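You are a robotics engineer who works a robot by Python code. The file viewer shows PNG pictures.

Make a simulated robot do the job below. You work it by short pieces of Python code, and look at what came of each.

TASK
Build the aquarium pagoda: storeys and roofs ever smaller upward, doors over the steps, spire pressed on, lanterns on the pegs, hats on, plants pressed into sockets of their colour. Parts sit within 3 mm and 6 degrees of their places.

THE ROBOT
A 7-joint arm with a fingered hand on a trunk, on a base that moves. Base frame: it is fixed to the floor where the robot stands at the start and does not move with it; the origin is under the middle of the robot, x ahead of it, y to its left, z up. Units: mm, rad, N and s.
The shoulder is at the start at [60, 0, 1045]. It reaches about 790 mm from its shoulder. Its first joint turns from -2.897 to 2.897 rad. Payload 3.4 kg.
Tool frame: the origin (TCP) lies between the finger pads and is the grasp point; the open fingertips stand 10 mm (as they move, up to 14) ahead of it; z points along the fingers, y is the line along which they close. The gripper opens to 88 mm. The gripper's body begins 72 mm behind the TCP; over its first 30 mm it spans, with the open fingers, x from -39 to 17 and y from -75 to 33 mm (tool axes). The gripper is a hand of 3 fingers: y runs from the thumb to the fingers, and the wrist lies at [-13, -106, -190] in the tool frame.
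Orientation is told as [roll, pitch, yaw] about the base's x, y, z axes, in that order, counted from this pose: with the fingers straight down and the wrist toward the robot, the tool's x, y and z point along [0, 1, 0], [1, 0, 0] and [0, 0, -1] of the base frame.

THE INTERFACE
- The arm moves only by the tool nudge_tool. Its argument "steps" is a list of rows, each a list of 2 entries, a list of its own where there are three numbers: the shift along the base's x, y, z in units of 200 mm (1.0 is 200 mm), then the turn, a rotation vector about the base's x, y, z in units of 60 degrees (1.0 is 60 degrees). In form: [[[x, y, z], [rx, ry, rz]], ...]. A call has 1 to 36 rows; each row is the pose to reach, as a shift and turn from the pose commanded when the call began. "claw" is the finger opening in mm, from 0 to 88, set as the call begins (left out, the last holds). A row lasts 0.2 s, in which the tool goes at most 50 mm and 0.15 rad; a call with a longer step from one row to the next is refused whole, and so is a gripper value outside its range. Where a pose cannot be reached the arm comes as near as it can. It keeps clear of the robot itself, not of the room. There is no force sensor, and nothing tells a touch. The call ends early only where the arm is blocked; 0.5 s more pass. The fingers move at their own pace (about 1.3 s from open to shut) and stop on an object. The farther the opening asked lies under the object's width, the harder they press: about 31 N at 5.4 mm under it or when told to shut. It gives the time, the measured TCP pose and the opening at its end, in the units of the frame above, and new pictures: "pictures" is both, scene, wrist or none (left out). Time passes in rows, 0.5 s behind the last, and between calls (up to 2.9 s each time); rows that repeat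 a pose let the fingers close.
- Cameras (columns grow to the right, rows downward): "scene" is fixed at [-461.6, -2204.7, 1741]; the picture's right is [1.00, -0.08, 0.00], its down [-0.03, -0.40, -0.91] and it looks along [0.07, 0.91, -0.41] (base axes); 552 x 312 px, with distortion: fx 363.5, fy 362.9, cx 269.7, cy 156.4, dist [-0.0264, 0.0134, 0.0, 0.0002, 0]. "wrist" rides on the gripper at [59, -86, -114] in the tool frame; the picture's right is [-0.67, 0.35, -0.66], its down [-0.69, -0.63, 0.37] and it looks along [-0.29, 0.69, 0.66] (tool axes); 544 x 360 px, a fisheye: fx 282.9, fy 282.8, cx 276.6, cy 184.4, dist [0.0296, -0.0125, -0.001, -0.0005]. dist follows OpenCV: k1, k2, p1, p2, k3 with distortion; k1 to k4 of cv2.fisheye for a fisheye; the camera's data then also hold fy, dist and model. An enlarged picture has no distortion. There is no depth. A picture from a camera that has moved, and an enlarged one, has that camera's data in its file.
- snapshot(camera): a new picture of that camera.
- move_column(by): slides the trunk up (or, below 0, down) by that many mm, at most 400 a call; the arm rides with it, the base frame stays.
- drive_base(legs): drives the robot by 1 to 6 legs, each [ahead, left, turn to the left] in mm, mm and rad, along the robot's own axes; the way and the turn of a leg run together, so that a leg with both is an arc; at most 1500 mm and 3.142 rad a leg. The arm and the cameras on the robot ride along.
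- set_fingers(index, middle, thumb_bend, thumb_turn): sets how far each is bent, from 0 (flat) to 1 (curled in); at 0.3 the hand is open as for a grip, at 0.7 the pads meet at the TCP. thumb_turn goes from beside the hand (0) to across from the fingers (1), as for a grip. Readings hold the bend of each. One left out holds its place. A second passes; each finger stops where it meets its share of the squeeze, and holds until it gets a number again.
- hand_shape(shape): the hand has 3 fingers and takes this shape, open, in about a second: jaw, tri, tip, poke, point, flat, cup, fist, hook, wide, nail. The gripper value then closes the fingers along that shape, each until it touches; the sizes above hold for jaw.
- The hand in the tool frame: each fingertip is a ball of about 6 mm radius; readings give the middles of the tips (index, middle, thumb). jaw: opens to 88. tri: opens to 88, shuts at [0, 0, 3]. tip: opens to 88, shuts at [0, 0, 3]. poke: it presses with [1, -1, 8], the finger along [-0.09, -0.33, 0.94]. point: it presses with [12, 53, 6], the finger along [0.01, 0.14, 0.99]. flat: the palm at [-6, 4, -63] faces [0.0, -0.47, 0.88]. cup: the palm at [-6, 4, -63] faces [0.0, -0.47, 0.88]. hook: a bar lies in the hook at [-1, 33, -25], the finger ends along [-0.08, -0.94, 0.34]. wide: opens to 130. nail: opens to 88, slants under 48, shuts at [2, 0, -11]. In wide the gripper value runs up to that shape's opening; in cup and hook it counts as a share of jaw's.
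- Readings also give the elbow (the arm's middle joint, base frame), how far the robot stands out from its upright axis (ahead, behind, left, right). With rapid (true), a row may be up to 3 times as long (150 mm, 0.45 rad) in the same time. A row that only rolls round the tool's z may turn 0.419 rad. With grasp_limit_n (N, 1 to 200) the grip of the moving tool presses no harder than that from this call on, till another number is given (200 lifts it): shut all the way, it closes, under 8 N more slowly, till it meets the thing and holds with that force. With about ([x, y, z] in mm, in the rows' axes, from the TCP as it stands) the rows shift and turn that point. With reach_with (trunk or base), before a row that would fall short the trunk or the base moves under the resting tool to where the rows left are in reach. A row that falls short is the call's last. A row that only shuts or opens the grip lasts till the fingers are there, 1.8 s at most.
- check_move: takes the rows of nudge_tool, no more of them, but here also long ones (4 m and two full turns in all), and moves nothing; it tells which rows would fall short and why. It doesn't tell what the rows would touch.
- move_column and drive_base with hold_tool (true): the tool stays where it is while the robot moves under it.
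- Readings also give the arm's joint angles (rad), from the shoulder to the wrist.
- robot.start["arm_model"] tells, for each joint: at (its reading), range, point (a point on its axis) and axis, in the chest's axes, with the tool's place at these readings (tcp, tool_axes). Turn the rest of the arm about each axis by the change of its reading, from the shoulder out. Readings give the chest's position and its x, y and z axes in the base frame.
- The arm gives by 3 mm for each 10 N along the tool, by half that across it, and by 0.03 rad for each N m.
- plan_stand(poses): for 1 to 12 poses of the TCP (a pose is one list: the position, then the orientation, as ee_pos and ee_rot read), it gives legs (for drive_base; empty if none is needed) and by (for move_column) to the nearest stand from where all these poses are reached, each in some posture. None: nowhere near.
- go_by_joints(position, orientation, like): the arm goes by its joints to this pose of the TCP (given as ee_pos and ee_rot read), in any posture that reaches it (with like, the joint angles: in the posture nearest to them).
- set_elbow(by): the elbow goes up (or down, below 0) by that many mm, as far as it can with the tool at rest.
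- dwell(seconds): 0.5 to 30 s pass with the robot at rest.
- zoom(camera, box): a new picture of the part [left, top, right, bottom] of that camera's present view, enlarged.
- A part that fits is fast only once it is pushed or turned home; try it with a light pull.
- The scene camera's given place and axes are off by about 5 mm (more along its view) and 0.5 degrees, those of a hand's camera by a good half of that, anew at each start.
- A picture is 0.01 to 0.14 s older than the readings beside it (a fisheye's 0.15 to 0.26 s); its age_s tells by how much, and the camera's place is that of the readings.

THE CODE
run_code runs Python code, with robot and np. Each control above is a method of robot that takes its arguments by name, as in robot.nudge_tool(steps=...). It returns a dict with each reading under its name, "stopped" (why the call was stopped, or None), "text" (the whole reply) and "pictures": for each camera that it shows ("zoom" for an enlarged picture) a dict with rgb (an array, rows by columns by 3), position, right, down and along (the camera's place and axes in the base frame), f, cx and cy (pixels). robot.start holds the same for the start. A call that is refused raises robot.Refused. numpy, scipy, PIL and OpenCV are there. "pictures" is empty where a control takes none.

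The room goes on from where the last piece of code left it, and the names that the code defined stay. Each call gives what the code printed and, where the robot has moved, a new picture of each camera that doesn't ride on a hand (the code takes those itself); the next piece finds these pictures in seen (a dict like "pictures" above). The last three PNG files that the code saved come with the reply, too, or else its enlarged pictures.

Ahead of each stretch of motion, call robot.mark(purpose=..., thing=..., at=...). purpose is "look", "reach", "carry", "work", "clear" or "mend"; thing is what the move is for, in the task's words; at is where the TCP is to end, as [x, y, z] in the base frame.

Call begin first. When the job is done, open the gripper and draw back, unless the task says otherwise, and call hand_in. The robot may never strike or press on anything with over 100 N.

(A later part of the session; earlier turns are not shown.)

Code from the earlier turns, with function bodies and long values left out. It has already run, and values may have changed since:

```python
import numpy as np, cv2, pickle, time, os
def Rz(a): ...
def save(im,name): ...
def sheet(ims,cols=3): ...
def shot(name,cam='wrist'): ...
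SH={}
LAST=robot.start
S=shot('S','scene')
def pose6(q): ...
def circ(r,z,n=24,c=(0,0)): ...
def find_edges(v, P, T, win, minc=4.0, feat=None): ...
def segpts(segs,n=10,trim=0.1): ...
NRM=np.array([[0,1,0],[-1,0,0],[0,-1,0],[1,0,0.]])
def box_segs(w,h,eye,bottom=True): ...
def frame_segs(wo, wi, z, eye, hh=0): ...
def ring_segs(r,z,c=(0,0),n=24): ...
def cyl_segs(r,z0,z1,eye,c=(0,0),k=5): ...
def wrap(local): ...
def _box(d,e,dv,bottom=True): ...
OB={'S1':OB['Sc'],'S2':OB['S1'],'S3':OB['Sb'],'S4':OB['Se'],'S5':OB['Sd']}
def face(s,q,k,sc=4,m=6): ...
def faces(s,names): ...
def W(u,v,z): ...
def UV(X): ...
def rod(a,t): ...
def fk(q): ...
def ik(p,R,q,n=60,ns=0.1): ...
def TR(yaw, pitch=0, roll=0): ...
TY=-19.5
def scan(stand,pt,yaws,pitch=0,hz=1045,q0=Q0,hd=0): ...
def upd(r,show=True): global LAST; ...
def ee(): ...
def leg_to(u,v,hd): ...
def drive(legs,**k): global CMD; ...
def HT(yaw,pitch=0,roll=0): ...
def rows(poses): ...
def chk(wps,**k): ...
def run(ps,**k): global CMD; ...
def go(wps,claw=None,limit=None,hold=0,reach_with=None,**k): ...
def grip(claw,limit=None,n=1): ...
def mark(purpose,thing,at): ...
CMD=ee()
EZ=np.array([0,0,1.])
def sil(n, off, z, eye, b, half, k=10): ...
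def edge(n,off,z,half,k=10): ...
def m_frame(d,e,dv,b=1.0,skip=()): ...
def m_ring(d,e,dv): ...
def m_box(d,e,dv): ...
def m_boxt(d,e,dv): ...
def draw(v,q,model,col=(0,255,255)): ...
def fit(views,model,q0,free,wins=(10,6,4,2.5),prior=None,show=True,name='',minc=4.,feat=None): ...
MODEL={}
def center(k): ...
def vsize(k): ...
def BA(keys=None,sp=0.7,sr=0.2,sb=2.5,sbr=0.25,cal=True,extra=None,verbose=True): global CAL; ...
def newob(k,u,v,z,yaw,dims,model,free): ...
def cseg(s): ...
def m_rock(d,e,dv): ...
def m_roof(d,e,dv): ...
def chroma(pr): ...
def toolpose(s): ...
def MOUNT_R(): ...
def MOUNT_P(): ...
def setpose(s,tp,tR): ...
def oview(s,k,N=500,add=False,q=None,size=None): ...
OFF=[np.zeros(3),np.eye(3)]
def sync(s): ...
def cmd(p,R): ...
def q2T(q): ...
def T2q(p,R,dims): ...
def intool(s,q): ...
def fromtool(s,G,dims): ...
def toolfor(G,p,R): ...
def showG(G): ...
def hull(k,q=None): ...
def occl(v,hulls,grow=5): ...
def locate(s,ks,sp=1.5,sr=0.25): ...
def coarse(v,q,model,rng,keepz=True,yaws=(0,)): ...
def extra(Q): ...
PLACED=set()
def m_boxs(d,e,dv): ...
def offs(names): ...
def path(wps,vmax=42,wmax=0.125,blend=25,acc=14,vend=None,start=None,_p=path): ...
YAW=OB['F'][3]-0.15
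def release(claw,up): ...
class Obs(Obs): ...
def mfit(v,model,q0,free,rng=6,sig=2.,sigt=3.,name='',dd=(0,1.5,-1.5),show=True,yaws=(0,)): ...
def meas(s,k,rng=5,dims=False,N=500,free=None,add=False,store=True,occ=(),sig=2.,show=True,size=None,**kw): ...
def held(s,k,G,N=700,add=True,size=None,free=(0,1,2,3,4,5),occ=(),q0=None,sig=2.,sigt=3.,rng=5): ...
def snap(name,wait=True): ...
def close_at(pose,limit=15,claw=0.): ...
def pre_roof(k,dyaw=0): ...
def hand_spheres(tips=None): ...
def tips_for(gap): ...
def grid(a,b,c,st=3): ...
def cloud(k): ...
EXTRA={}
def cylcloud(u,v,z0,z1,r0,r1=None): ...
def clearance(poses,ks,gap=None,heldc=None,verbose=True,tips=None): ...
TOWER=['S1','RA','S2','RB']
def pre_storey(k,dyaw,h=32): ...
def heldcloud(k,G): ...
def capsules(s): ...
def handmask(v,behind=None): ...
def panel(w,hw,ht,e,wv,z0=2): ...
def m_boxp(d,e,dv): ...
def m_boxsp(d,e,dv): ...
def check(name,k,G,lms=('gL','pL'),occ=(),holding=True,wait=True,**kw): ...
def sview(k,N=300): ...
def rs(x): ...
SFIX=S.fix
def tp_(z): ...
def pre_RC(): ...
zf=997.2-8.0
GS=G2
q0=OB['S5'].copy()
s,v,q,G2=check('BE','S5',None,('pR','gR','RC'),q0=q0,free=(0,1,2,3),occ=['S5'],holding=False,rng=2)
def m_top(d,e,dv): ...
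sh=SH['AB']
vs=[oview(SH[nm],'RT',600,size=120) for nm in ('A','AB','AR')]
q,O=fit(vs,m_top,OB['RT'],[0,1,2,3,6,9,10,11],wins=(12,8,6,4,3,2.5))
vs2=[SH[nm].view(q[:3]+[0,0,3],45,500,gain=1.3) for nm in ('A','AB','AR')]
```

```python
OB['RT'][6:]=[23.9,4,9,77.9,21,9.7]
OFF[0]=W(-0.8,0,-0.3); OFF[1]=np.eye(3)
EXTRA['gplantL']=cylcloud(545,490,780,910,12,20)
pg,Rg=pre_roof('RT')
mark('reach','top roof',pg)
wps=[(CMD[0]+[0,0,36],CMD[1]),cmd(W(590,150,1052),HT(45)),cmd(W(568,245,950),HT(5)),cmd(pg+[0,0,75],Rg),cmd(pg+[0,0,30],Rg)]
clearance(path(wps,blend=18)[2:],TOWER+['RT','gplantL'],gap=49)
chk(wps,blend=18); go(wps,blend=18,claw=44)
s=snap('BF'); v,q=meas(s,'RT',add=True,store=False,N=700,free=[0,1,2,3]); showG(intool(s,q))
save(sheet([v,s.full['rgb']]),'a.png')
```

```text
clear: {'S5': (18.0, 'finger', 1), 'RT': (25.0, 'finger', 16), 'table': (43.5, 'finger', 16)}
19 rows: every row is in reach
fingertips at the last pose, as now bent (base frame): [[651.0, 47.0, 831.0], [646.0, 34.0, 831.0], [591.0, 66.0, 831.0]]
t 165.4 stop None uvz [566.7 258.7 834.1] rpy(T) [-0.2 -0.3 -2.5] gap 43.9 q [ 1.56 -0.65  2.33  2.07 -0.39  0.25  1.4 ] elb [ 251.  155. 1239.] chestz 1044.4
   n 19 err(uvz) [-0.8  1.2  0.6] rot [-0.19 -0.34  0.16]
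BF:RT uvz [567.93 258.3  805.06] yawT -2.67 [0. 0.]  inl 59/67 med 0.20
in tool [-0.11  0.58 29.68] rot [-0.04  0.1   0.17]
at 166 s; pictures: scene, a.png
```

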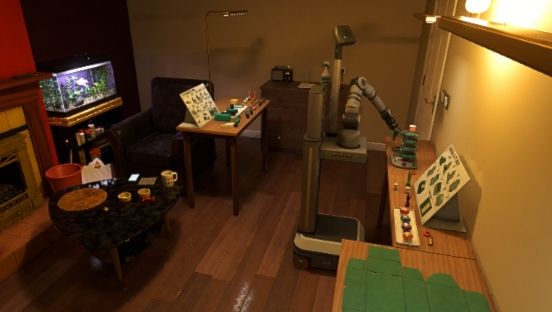

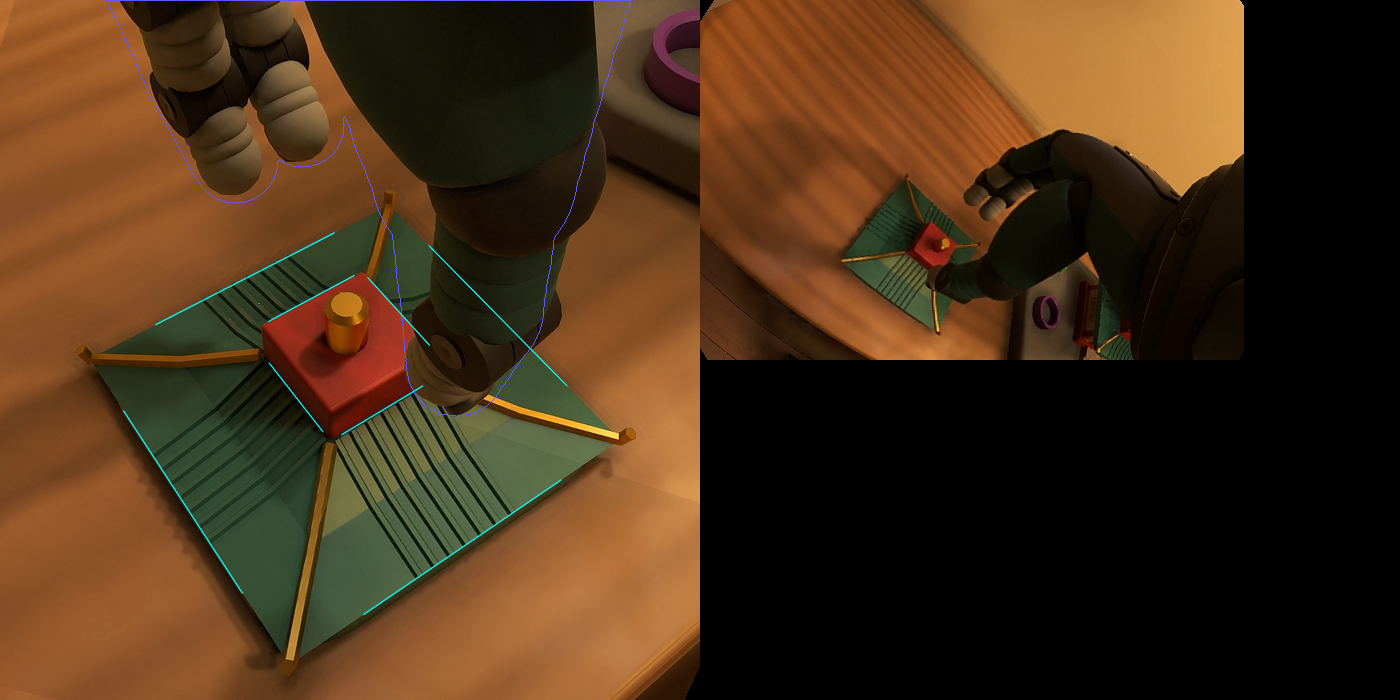

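```python
OB['RT']=q; sync(s); Rg=HT(q[3]-TY); pg=q[:3]+[0,0,-1.2]+Rg@[1.2,0,0]
go([cmd(pg,Rg)],vmax=15,acc=10)
assert abs(ee()[0][2]-CMD[0][2])<3.5
grip(0,limit=15)
s=snap('BG'); s.holding=True; v,q,GS=held(s,'RT',None,q0=OB['RT'].copy()); print(LAST['finger_gap'],LAST['fingertips'])
save(v.out,'a.png')
```

```text
OFF [ 0.23 -0.92 -1.26] [ 0.11  0.17 -0.04]
t 167.0 stop None uvz [567.5 258.3 803. ] rpy(T) [-0.2 -0.3 -2.5] gap 43.9 q [ 1.58 -0.76  2.36  2.05 -0.36  0.18  1.43] elb [ 258.  174. 1217.] chestz 1044.4
   n 4 err(uvz) [-0.7 -0.3  0.4] rot [-0.29 -0.5   0.2 ]
t 169.0 stop None uvz [567.5 258.6 803.4] rpy(T) [-0.1 -0.4 -2.6] gap 18.1 q [ 1.58 -0.76  2.36  2.05 -0.36  0.18  1.43] elb [ 259.  177. 1216.] chestz 1044.4
   n 1 err(uvz) [-0.7  0.   0.8] rot [-0.18 -0.57  0.15]
   tips [[4.8, 13.6, 3.7], [-9.6, 14.8, 2.0], [0.5, -17.8, 2.8]] bend [0.63, 0.62, 0.61, 1.0]
BG:RT uvz [567.47 256.04 803.7 ] yawT -3.05 [-0.15  0.08]  inl 44/57 med 0.12
in tool [-0.9  -0.12 -0.33] rot [-0.5   0.06  0.47]
18.0 [[4.9, 13.3, 2.4], [-8.8, 14.0, 3.4], [1.2, -18.0, 3.5]]
at 170 s; pictures: scene, a.png
```

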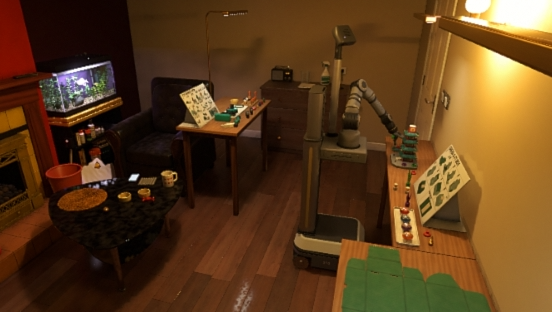

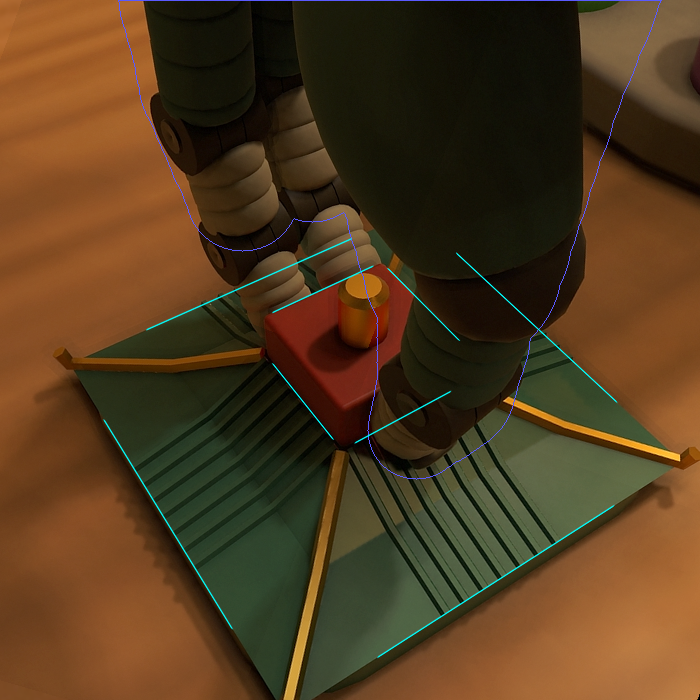

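```python
m_top0=m_top
def m_top(d,e,dv):
    return m_top0(d,e,dv)+ring_segs(d[1]-1.0,d[2],n=16)+cyl_segs(d[1],1,d[2]-1.5,e,k=4)
MODEL['RT']=m_top
vv=oview(SH['BF'],'RT',800,size=110); q0=np.r_[W(567.93,258.3,805.06),-2.67+TY,0,0,OB['RT'][6:]]
q1,O=fit([vv],m_top,q0,[0,1,2,3,7,8],wins=(6,4,3)); OB['RT'][6:]=q1[6:]
v,q,GS=held(s,'RT',GS,add=False,rng=2)
save(sheet([vv,v]),'b.png')
OFF[0]=W(-0.8,-0.3,-0.3); OFF[1]=np.eye(3)
AX=W(610.25,48.0,0)[:2]; zt=1025.2+21.1; Rt_=Rz(YAW-0.2)
mark('carry','top roof',tp_(zt)[0])
wps=[(CMD[0]+[0,0,150],CMD[1]),(W(590,170,1072),tp_(0)[1]),tp_(zt+26),tp_(zt+10)]
clearance(path(wps,blend=18)[1:],TOWER,heldc=heldcloud('RT',GS))
chk(wps,blend=18); go(wps,blend=18,vmax=36)
s,v,q,GS=check('BH','RT',GS,('gL','pL'),occ=['RA','RB','RD','RC'],sigt=5)
vb,qb=meas(s,'RC',add=True,occ=['RT','S5'],rng=0,free=[0,1,3],N=600); print(UV(OB['RC']))
save(sheet([v,vb]),'a.png')
```

```text
uvz [567.95 258.27 804.98] yawT -2.67 [ 0.    0.   23.9   3.79 10.09 77.9  21.    9.7 ] n 83 med 0.20 out 8
BG:RT uvz [567.47 256.04 803.69] yawT -3.06 [-0.18  0.05]  inl 57/71 med 0.18
in tool [-0.9  -0.12 -0.31] rot [-0.51  0.03  0.44]
clear: {'S5': (17.5, 'held', 12), 'RC': (38.5, 'held', 12), 'table': (38.5, 'held', 0)}
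14 rows: every row is in reach
fingertips at the last pose, as now bent (base frame): [[605.0, -156.0, 1053.0], [601.0, -170.0, 1053.0], [574.0, -151.0, 1053.0]]
t 173.1 stop None uvz [ 610.4   47.9 1057.1] rpy(T) [-0.1 -0.3  1.7] gap 18.3 q [ 1.63  0.62  2.14  2.13 -1.02  0.94  0.89] elb [ 257. -160. 1267.] chestz 1044.4
   n 15 err(uvz) [ 0.9 -0.7  1.4] rot [-0.03  0.15  0.01]
locate BH [ 0.68 -0.57 -1.12] [-0.07 -0.04  0.04] sd [0.43 0.46 0.31 0.1  0.1  0.04] [('gL', 0.23), ('pL', 0.15)]
BH:RT uvz [ 610.09   46.46 1057.12] yawT 1.40 [1.22 1.05]  inl 60/79 med 0.30
in tool [-1.11  0.2  -0.53] rot [-0.32  1.38  1.45]
hand off aim [-0.49 -1.34  0.6 ]
BH:RC uvz [609.73  48.63 997.2 ] yawT 0.83 [0. 0.]  inl 19/21 med 0.15
[610.05  48.05 997.2 ]
at 174 s; pictures: scene, b.png, a.png
```

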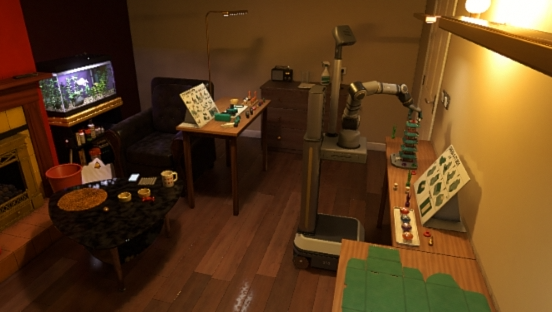

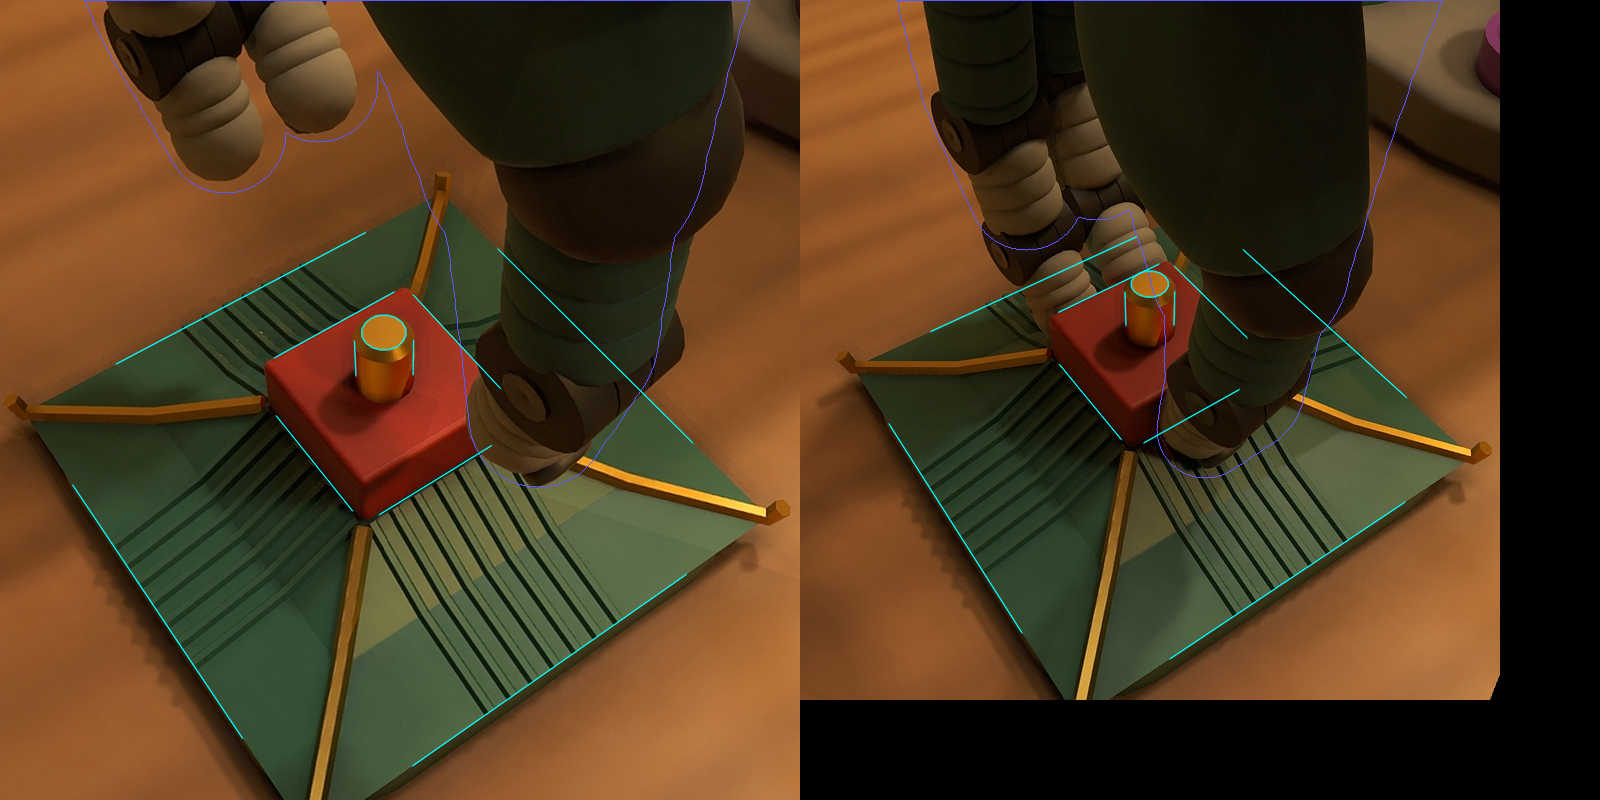

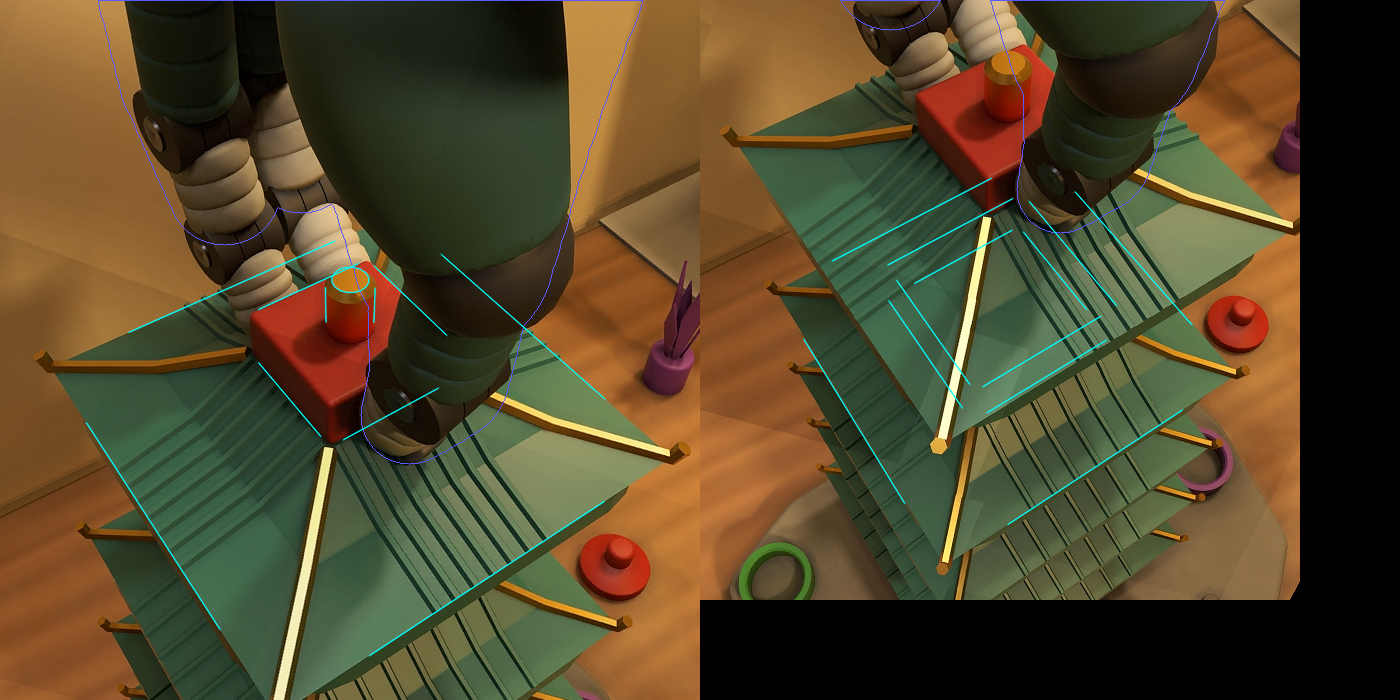

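```python
sync(s); AX=W(610.0,48.4,0)[:2]
run([tp_(zt+z) for z in (8.5,6.5,4.5,2.5)])
s,v,q,G2=check('BI','RT',GS,('gL','pL'),occ=['RA','RB','RD','RC'],rng=3); print('seat',zt)
vb,qb=meas(s,'RC',add=True,occ=['RT','S5'],rng=0,free=[0,1,3],N=600)
save(sheet([v]),'a.png')
```

```text
OFF [-0.31  1.04 -0.9 ] [ 0.13 -0.04  0.02]
t 174.7 stop None uvz [ 609.7   51.5 1048.4] rpy(T) [-1.4 -1.7  1.7] gap 18.3 q [ 1.64  0.6   2.15  2.16 -1.06  0.9   0.93] elb [ 255. -153. 1271.] chestz 1044.4
   n 4 err(uvz) [0.2 0.9 1.1] rot [-0.1  -0.24  0.12]
locate BI [ 1.5  -0.58 -1.02] [-0.07 -0.09  0.14] sd [0.41 0.44 0.3  0.1  0.1  0.04] [('gL', 0.23), ('pL', 0.12)]
BI:RT uvz [ 610.13   48.95 1047.97] yawT 1.42 [ 0.06 -0.35]  inl 60/79 med 0.21
in tool [-1.09  0.2  -0.55] rot [-0.32  1.39  1.47]
hand off aim [ 0.13  0.54 -0.85]
seat 1046.3
BI:RC uvz [608.22  48.82 997.2 ] yawT 0.79 [0. 0.]  inl 20/21 med 0.05
at 175 s; pictures: scene, a.png
```

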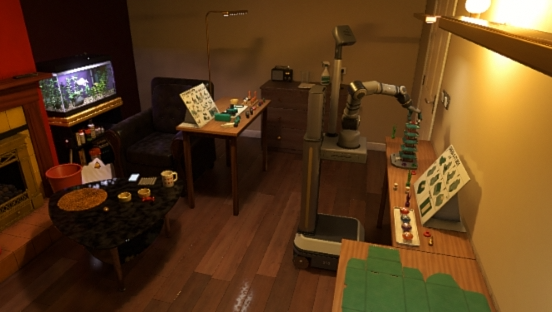

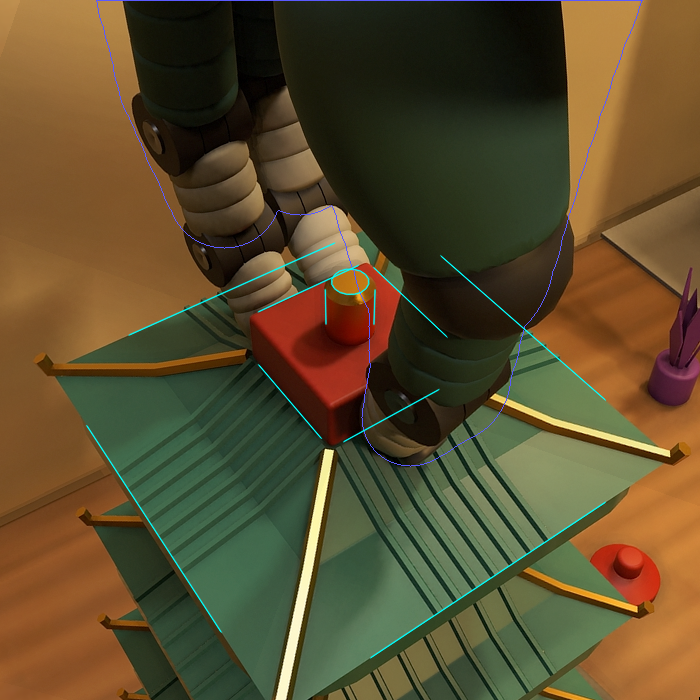

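```python
vs=[]
for nm in ('BH','BI'):
    sh=SH[nm]; vv=sh.view(W(570,70,978),70,600,gain=1.4); draw(vv,OB['RC'],m_roof); vs.append(vv)
save(sheet(vs),'a.png')
```

```text
at 175 s; pictures: a.png
```

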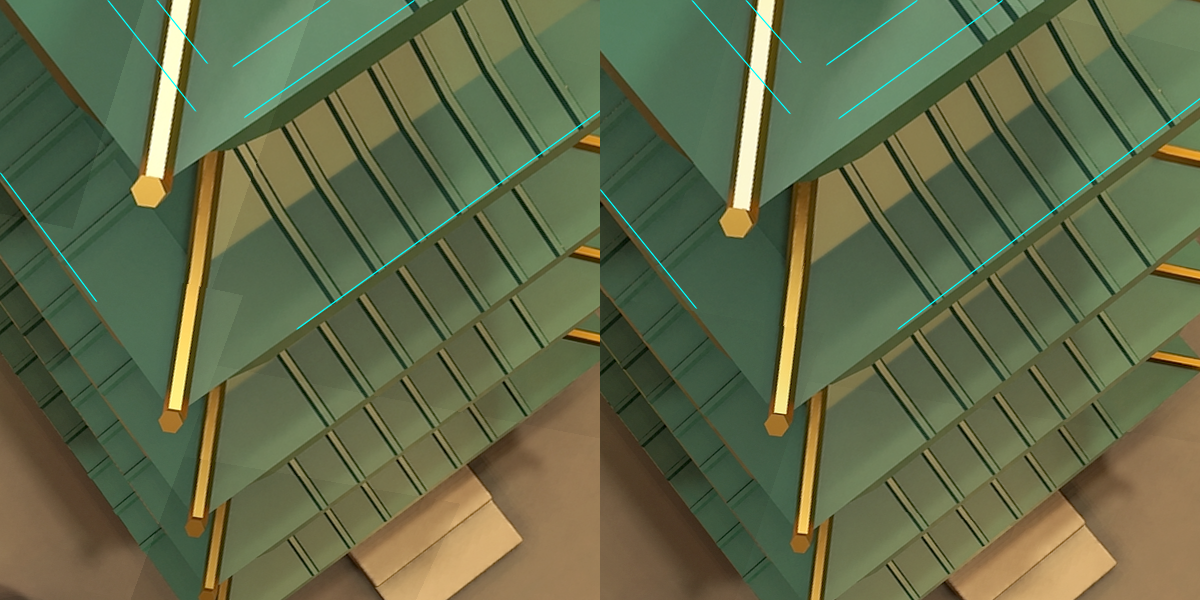

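```python
GS=G2; sync(s); AX=W(610.0,48.5,0)[:2]
run([tp_(zt+z) for z in (0,-2,-2.5)])
s,v,q,G2=check('BJ','RT',GS,('gL','pL'),occ=['RA','RB','RD','RC'],rng=3); print('seat',zt)
save(sheet([v]),'a.png')
```

```text
OFF [-0.44  0.5  -0.05] [ 0.06  0.33 -0.18]
t 175.9 stop None uvz [ 609.1   49.5 1044.5] rpy(T) [-1.4 -1.3  1.2] gap 18.3 q [ 1.64  0.59  2.14  2.17 -1.06  0.9   0.94] elb [ 259. -151. 1269.] chestz 1044.5
   n 3 err(uvz) [-0.2 -0.6  1.3] rot [-0.1  -0.13 -0.14]
locate BJ [ 0.63 -0.17 -1.57] [-0.06 -0.04  0.09] sd [0.41 0.44 0.3  0.1  0.1  0.04] [('gL', 0.2), ('pL', 0.15)]
BJ:RT uvz [ 609.62   48.8  1045.54] yawT 0.92 [0.02 0.01]  inl 58/79 med 0.21
in tool [-1.11  0.17 -0.62] rot [-0.32  1.49  1.37]
hand off aim [-0.35  0.31  1.67]
seat 1046.3
at 176 s; pictures: scene, a.png
```

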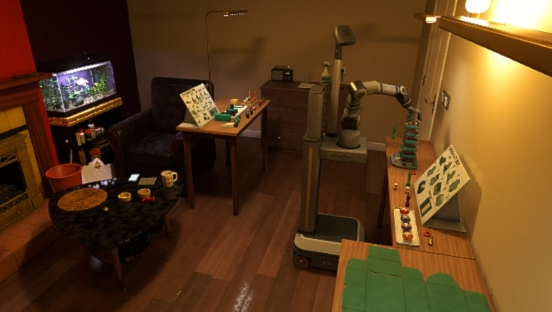

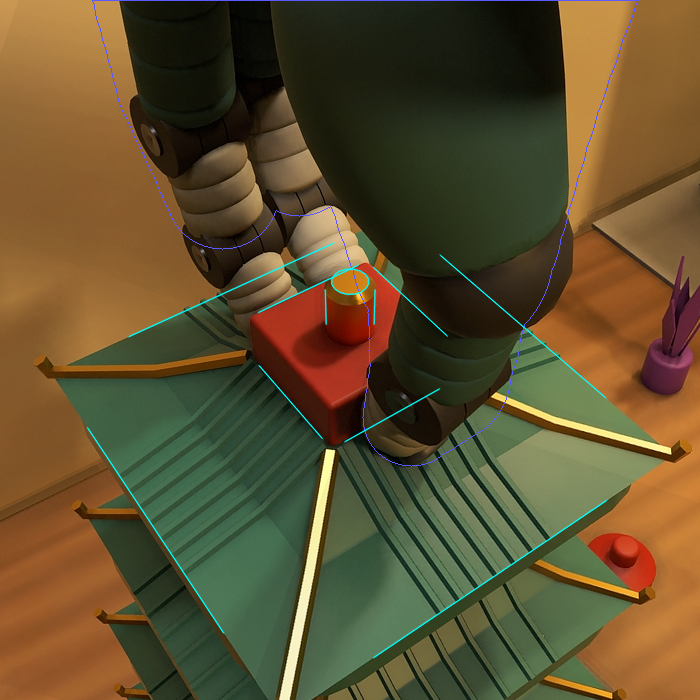

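```python
mark('clear','top roof',CMD[0]+[0,0,35])
release(40,2.2)
q0=OB['RT'].copy(); q0[4:6]=0
s,v,q,G2=check('BK','RT',None,('gL','pL'),q0=q0,free=(0,1,2,3),occ=['RA','RB','RD','RC'],holding=False,rng=2); PLACED.add('RT'); TOWER.append('RT')
sc=shot('S_BK','scene'); sc.fix=SFIX; sc.add(W(647,-828,805),90); sc.add(W(610,48,930),330)
va=sc.view(W(647,-828,805),80,600,gain=1.3)
for z in range(0,60,10): va.line(circ(9,779.5+z)+W(647,-828,0))
vb=sc.view(W(610,48,930),330,600,gain=1.3)
save(sheet([v]),'a.png'); save(sheet([va,vb]),'b.png')
```

```text
t 177.8 stop None uvz [ 608.8   49.6 1046.3] rpy(T) [-1.5 -1.3  1.2] gap 38.4 q [ 1.64  0.59  2.14  2.16 -1.05  0.91  0.94] elb [ 256. -154. 1271.] chestz 1044.4
   n 4 err(uvz) [-0.6 -0.5  0.9] rot [-0.22 -0.19 -0.2 ]
locate BK [ 1.35  1.07 -0.54] [ 0.04 -0.1   0.03] sd [0.41 0.44 0.31 0.1  0.1  0.04] [('gL', 0.24), ('pL', 0.19)]
BK:RT uvz [ 609.33   48.74 1045.6 ] yawT 0.90 [0. 0.]  inl 58/76 med 0.18
in tool [-0.85  0.17  0.07] rot [-0.37  1.54  1.27]
hand off aim [-0.64  0.01  0.23]
at 178 s; pictures: scene, a.png, b.png
```

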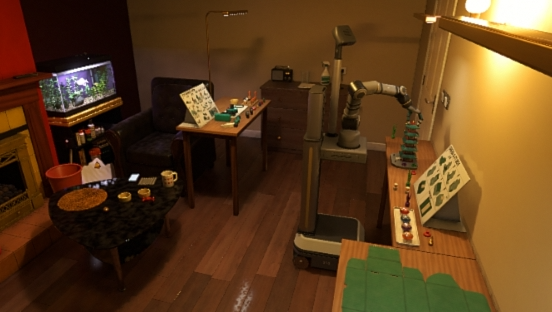

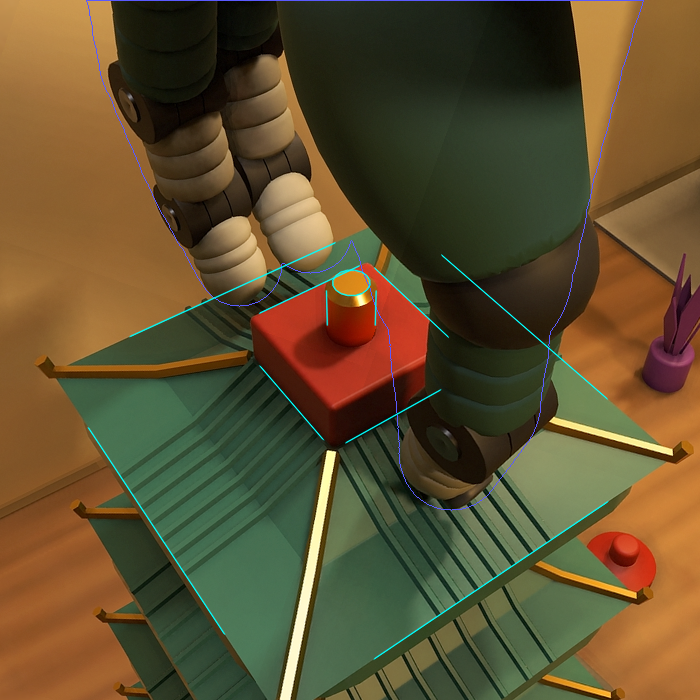

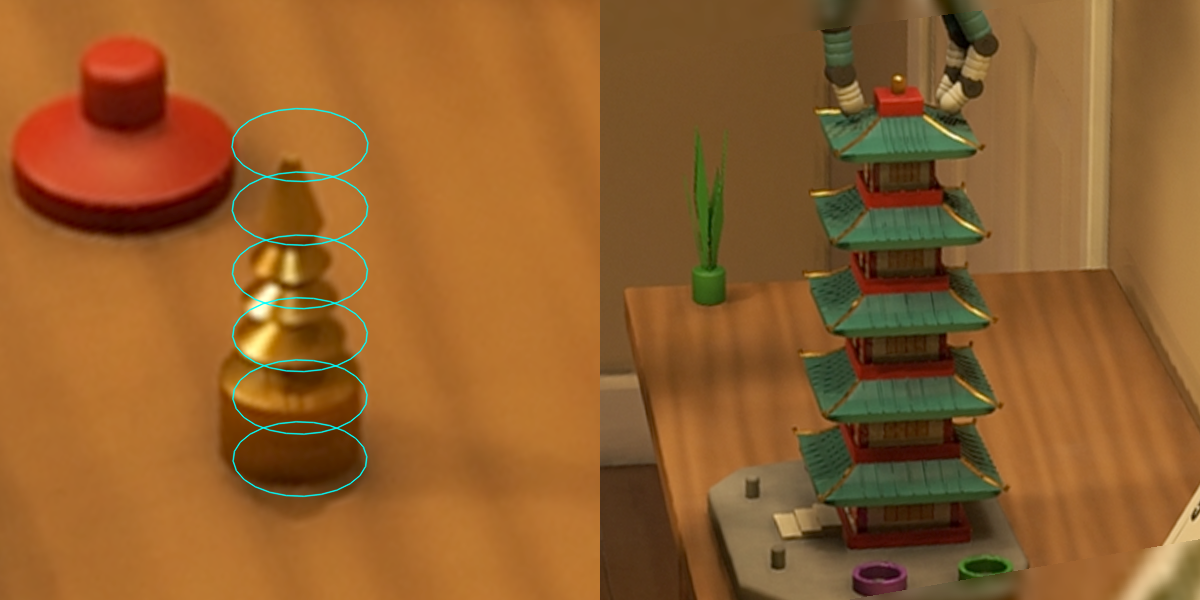

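```python
OB['RT'][:3]=W(609.8,48.5,1046.0)
EXTRA['peg']=cylcloud(609.8,48.5,1046,1056,4)
mark('reach','spire',W(647,-828,790))
wps=[(CMD[0]+[0,0,36],CMD[1]),(W(612,-60,1070),HT(1)),(W(620,-287,950),HT(0))]
ps=path(wps,blend=18); clearance(ps[2:],TOWER+['peg','board','gplant','pplantB'],gap=40)
clearance([(W(620,v,950),HT(0)) for v in range(-287,-850,-20)],['board','gplant','pplantF'],gap=40)
chk(wps,blend=18); go(wps,blend=18)
r=drive([leg_to(173,-565,1.1)]); CURSTAND=4
s=snap('BL'); s.add(W(647,-828,800),70); s.add(W(640,-754,790),60)
save(sheet([s.view(W(647,-828,800),70,500,gain=1.3),s.full['rgb']]),'a.png')
```

```text
clear: {'gplant': (30.1, 'finger', 10), 'RT': (36.1, 'finger', 0), 'peg': (44.8, 'finger', 0)}
clear: {'gplant': (29.7, 'finger', 1)}
13 rows: every row is in reach
fingertips at the last pose, as now bent (base frame): [[515.0, -481.0, 947.0], [510.0, -494.0, 947.0], [463.0, -468.0, 947.0]]
t 182.0 stop None uvz [ 619.1 -287.1  951.1] rpy(T) [-0.1 -0.1 -0. ] gap 38.6 q [ 1.85  1.23  1.65  1.83 -1.23  0.91  0.  ] elb [ 203. -267. 1136.] chestz 1045.2
   n 13 err(uvz) [-0.9 -0.1  1.1] rot [-0.06 -0.06 -0.04]
t 185.2 stop None uvz [ 612.2 -839.   950.4] rpy(T) [-0.2  0.  -0.6] gap 38.6 q [ 1.85  1.23  1.65  1.83 -1.23  0.91  0.  ] elb [ 195. -816. 1136.] chestz 1044.4
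stand [ 171.72 -570.61] 0.3059138631174214
at 186 s; pictures: scene, a.png
```

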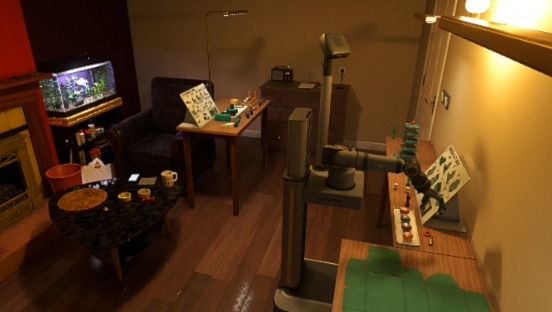

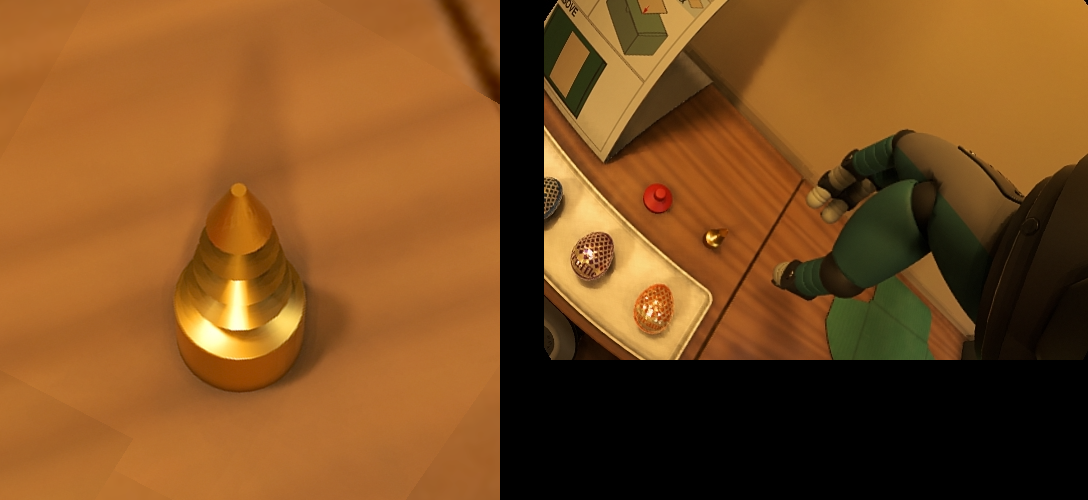

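```python
def arc(r,z,e,half=80,n=12,c=(0,0),far=False):
    a0=np.arctan2(e[1],e[0])+(np.pi if far else 0); A=a0+np.radians(np.linspace(-half,half,n+1)); rr=r/np.cos((A[1]-A[0])/2)
    P=np.stack([rr*np.cos(A),rr*np.sin(A),np.full(n+1,z)],1); return [(P[i],P[i+1],1) for i in range(n)]
def m_spire(d,e,dv):
    r,hb,H=d[:3]
    S=arc(r-0.2,0,e,75)+arc(r,hb,e,85,14)+cyl_segs(r,1,hb-1,e,k=4)+ring_segs(1.0,H,n=8)
    for i in range(4): S+=arc(d[3+2*i],d[4+2*i],e,95,12)
    return S
SIZES={}
def center(k):
    q=OB[k]
    if k in SIZES: return q[:3]+pose6(q)[1]@[0,0,SIZES[k][0]]
    return q[:3]+([0,0,q[7]/2] if k[0]=='S' else [0,0,-5])
def vsize(k):
    q=OB[k]
    if k in SIZES: return SIZES[k][1]
    return {'S':lambda:q[6]*1.5+45,'R':lambda:q[9]*1.4+25,'F':lambda:130}.get(k[0],lambda:70)()
newob('spire',647,-828,779.5,0,[9.3,12.3,47,7.3,18.7,6.4,24.5,5.3,31,4.4,37.3],m_spire,[0,1,2]); SIZES['spire']=(20,66)
EXTRA.pop('spire')
v,q=meas(s,'spire',rng=5,free=[0,1],store=False,N=600); OB['spire']=q
v=oview(s,'spire',600); q,O=fit([v],m_spire,q,[0,1,6,7,8,9,10,11,12,13,14,15,16],wins=(8,6,4,3)); OB['spire']=q
v2,q2=meas(SH['AH'],'spire',rng=5,free=[0,1],store=False,N=600)
save(sheet([v,v2]),'a.png')
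```

```text
BL:spire uvz [ 643.49 -825.06  779.5 ] yawT 0.00 [0. 0.]  inl 43/90 med 0.51
 uvz [ 643.54 -825.04  779.5 ] yawT 0.00 [ 0.    0.    9.09 12.89 46.88  7.32 19.01  6.34 24.97  5.4  31.08  4.45 37.11] n 82 med 0.31 out 9
AH:spire uvz [ 644.19 -825.48  779.5 ] yawT 0.00 [0. 0.]  inl 73/90 med 0.23
at 186 s; pictures: a.png
```

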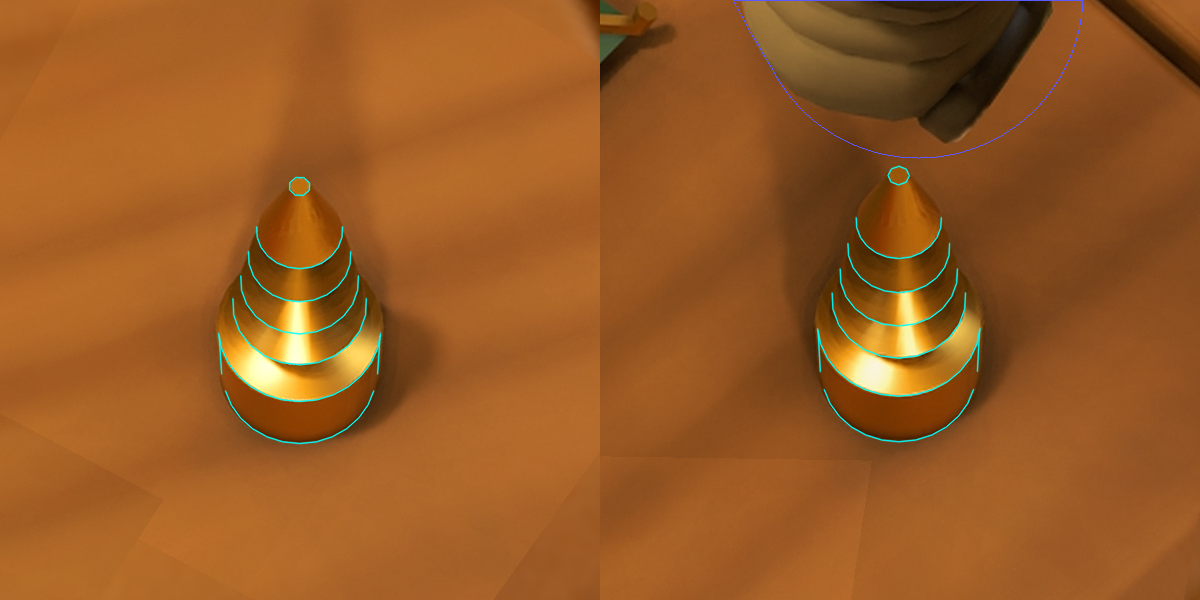

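```python
OB['spire'][6:]=[9.05,13,47,7.3,19,6.35,25,5.4,31,4.45,37]
sync(s); Rg=HT(0); pg=OB['spire'][:3]+[0,0,11.3]+Rg@[1.5,0,0]
go([cmd(pg+[0,0,75],Rg),cmd(pg+[0,0,26],Rg)],blend=15)
s=snap('BM'); v,q=meas(s,'spire',add=True,rng=4,free=[0,1,2],store=False,N=700); showG(intool(s,q)); print(LAST['fingertips'])
save(sheet([v,s.full['rgb']]),'a.png')
```

```text
OFF [ 0.42  1.26 -0.01] [-0.17 -0.01  0.02]
t 187.5 stop None uvz [ 643.4 -822.8  817.5] rpy(T) [-0.1 -0.1 -0. ] gap 38.6 q [ 1.68  1.34  1.32  1.82 -1.5   0.63  0.16] elb [ 237. -830. 1094.] chestz 1042.6
   n 7 err(uvz) [-0.6 -0.6  0.7] rot [ 0.12 -0.04 -0.05]
BM:spire uvz [ 644.79 -825.43  778.03] yawT 0.00 [0. 0.]  inl 62/79 med 0.34
in tool [-2.68  1.14 39.28] rot [ 0.16  0.05 -0.08]
[[4.5, 25.8, 2.6], [-10.4, 26.0, 3.3], [0.5, -26.9, 2.0]]
at 188 s; pictures: scene, a.png
```

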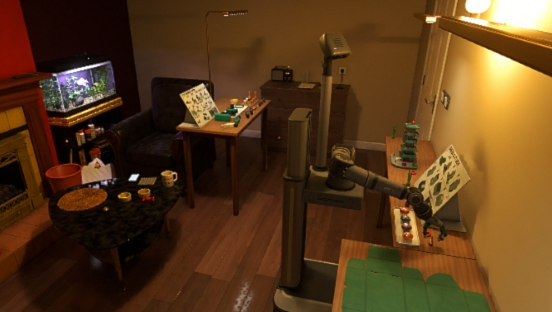

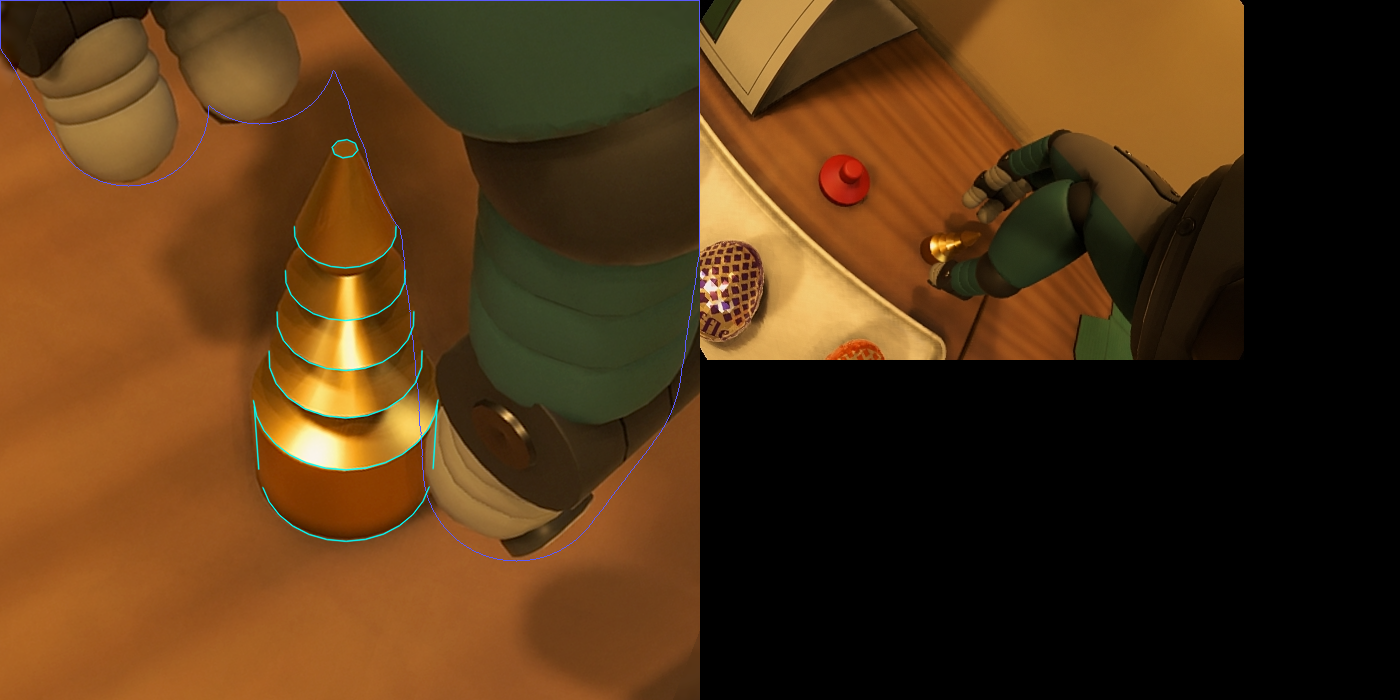

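```python
s.add(W(640,-754,790),55)
OB['spire'][2]=779.0
v,q=meas(s,'spire',rng=3,free=[0,1],store=False,N=700); OB['spire']=q
sync(s); pg=q[:3]+[0,0,11.3]+Rg@[1.5,0,0]
go([cmd(pg,Rg)],vmax=12,acc=8)
assert abs(ee()[0][2]-CMD[0][2])<3.5
grip(0,limit=20)
s=snap('BN'); s.holding=True; v,q,GS=held(s,'spire',None,q0=OB['spire'].copy(),free=(0,1,2,4,5),sig=0.7,size=66); print(LAST['finger_gap'],LAST['fingertips'])
save(v.out,'a.png')
```

```text
BM:spire uvz [ 644.18 -825.    779.  ] yawT 0.00 [0. 0.]  inl 58/78 med 0.41
OFF [ 0.25  0.43 -0.52] [-0.13 -0.09  0.18]
t 189.6 stop None uvz [ 644.  -823.9  788.9] rpy(T) [-0.1 -0.1 -0. ] gap 38.6 q [ 1.65  1.37  1.25  1.79 -1.55  0.58  0.17] elb [ 245. -829. 1082.] chestz 1042.6
   n 4 err(uvz) [-0.5 -0.8 -0.9] rot [ 0.07  0.03 -0.21]
t 190.4 stop None uvz [ 642.5 -824.3  789.6] rpy(T) [-0.1  0.1 -0. ] gap 22.2 q [ 1.65  1.37  1.25  1.79 -1.55  0.58  0.17] elb [ 245. -829. 1082.] chestz 1042.6
   n 1 err(uvz) [-1.9 -1.2 -0.2] rot [ 0.07  0.15 -0.21]
   tips [[5.2, 16.6, 2.8], [-9.4, 17.1, 2.5], [0.5, -18.8, 3.1]] bend [0.6, 0.6, 0.59, 1.0]
BN:spire uvz [ 642.27 -823.65  780.7 ] yawT 0.00 [-0.79 -2.53]  inl 39/43 med 0.29
in tool [ 1.15 -1.09  9.75] rot [ 0.01 -0.75 -2.58]
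7.8 [[4.8, 10.9, 4.2], [-9.0, 8.3, 4.0], [-0.1, -14.9, 3.6]]
at 191 s; pictures: scene, a.png
```

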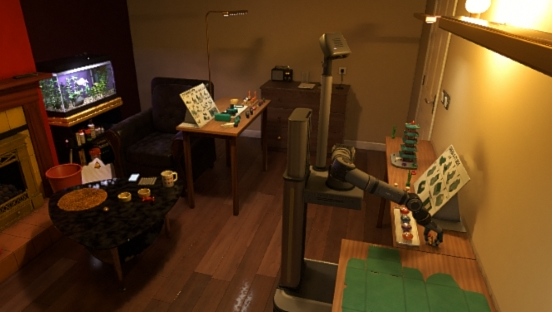

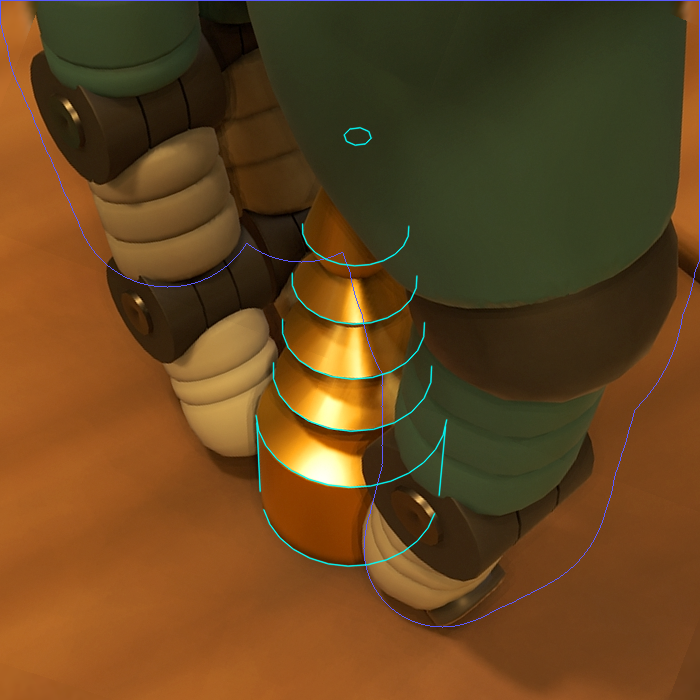

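```python
def m_peg(d,e,dv): return ring_segs(d[0]-0.6,d[1],n=12)+cyl_segs(d[0],1.5,d[1]-1,e,k=5)+arc(d[0],0,e,70,6)
newob('kR',545,-3,797,0,[4,10],m_peg,[0,1,2,6,7]); newob('kL',542,103,797,0,[4,10],m_peg,[0,1,2,6,7]); SIZES['kR']=SIZES['kL']=(5,40)
sh=SH['AZ']
for l in ('gR','pR'): meas(sh,l,rng=4,show=False)
locate(sh,['gR','pR'],sp=1.,sr=0.12)
vs=[]
for nm,k in (('AZ','kR'),('AR','kR'),('B','kR'),('AR','kL'),('B','kL'),('AW','kL')):
    vv=SH[nm].view(center(k),50,400,gain=1.5); draw(vv,OB[k],m_peg); vs.append(vv)
save(sheet(vs),'a.png')
vs=[SH['AP'].view(W(580,-377,800),70,400,gain=1.3),SH['AP'].view(W(521,-351,800),70,400,gain=1.3),S.view(W(521,-351,800),70,400,gain=1.3),SH['AG'].view(W(521,-351,800),70,400,gain=1.3),SH['AZ'].view(W(640,-112,790),50,400,gain=1.3),SH['BM'].view(W(640,-754,790),50,400,gain=1.3)]
save(sheet(vs),'b.png')
```

```text
locate AZ [-0.29 -0.15  0.74] [ 0.02 -0.08  0.  ] sd [0.19 0.13 0.35 0.09 0.08 0.05] [('gR', 0.09), ('pR', 0.15)]
at 191 s; pictures: a.png, b.png
```

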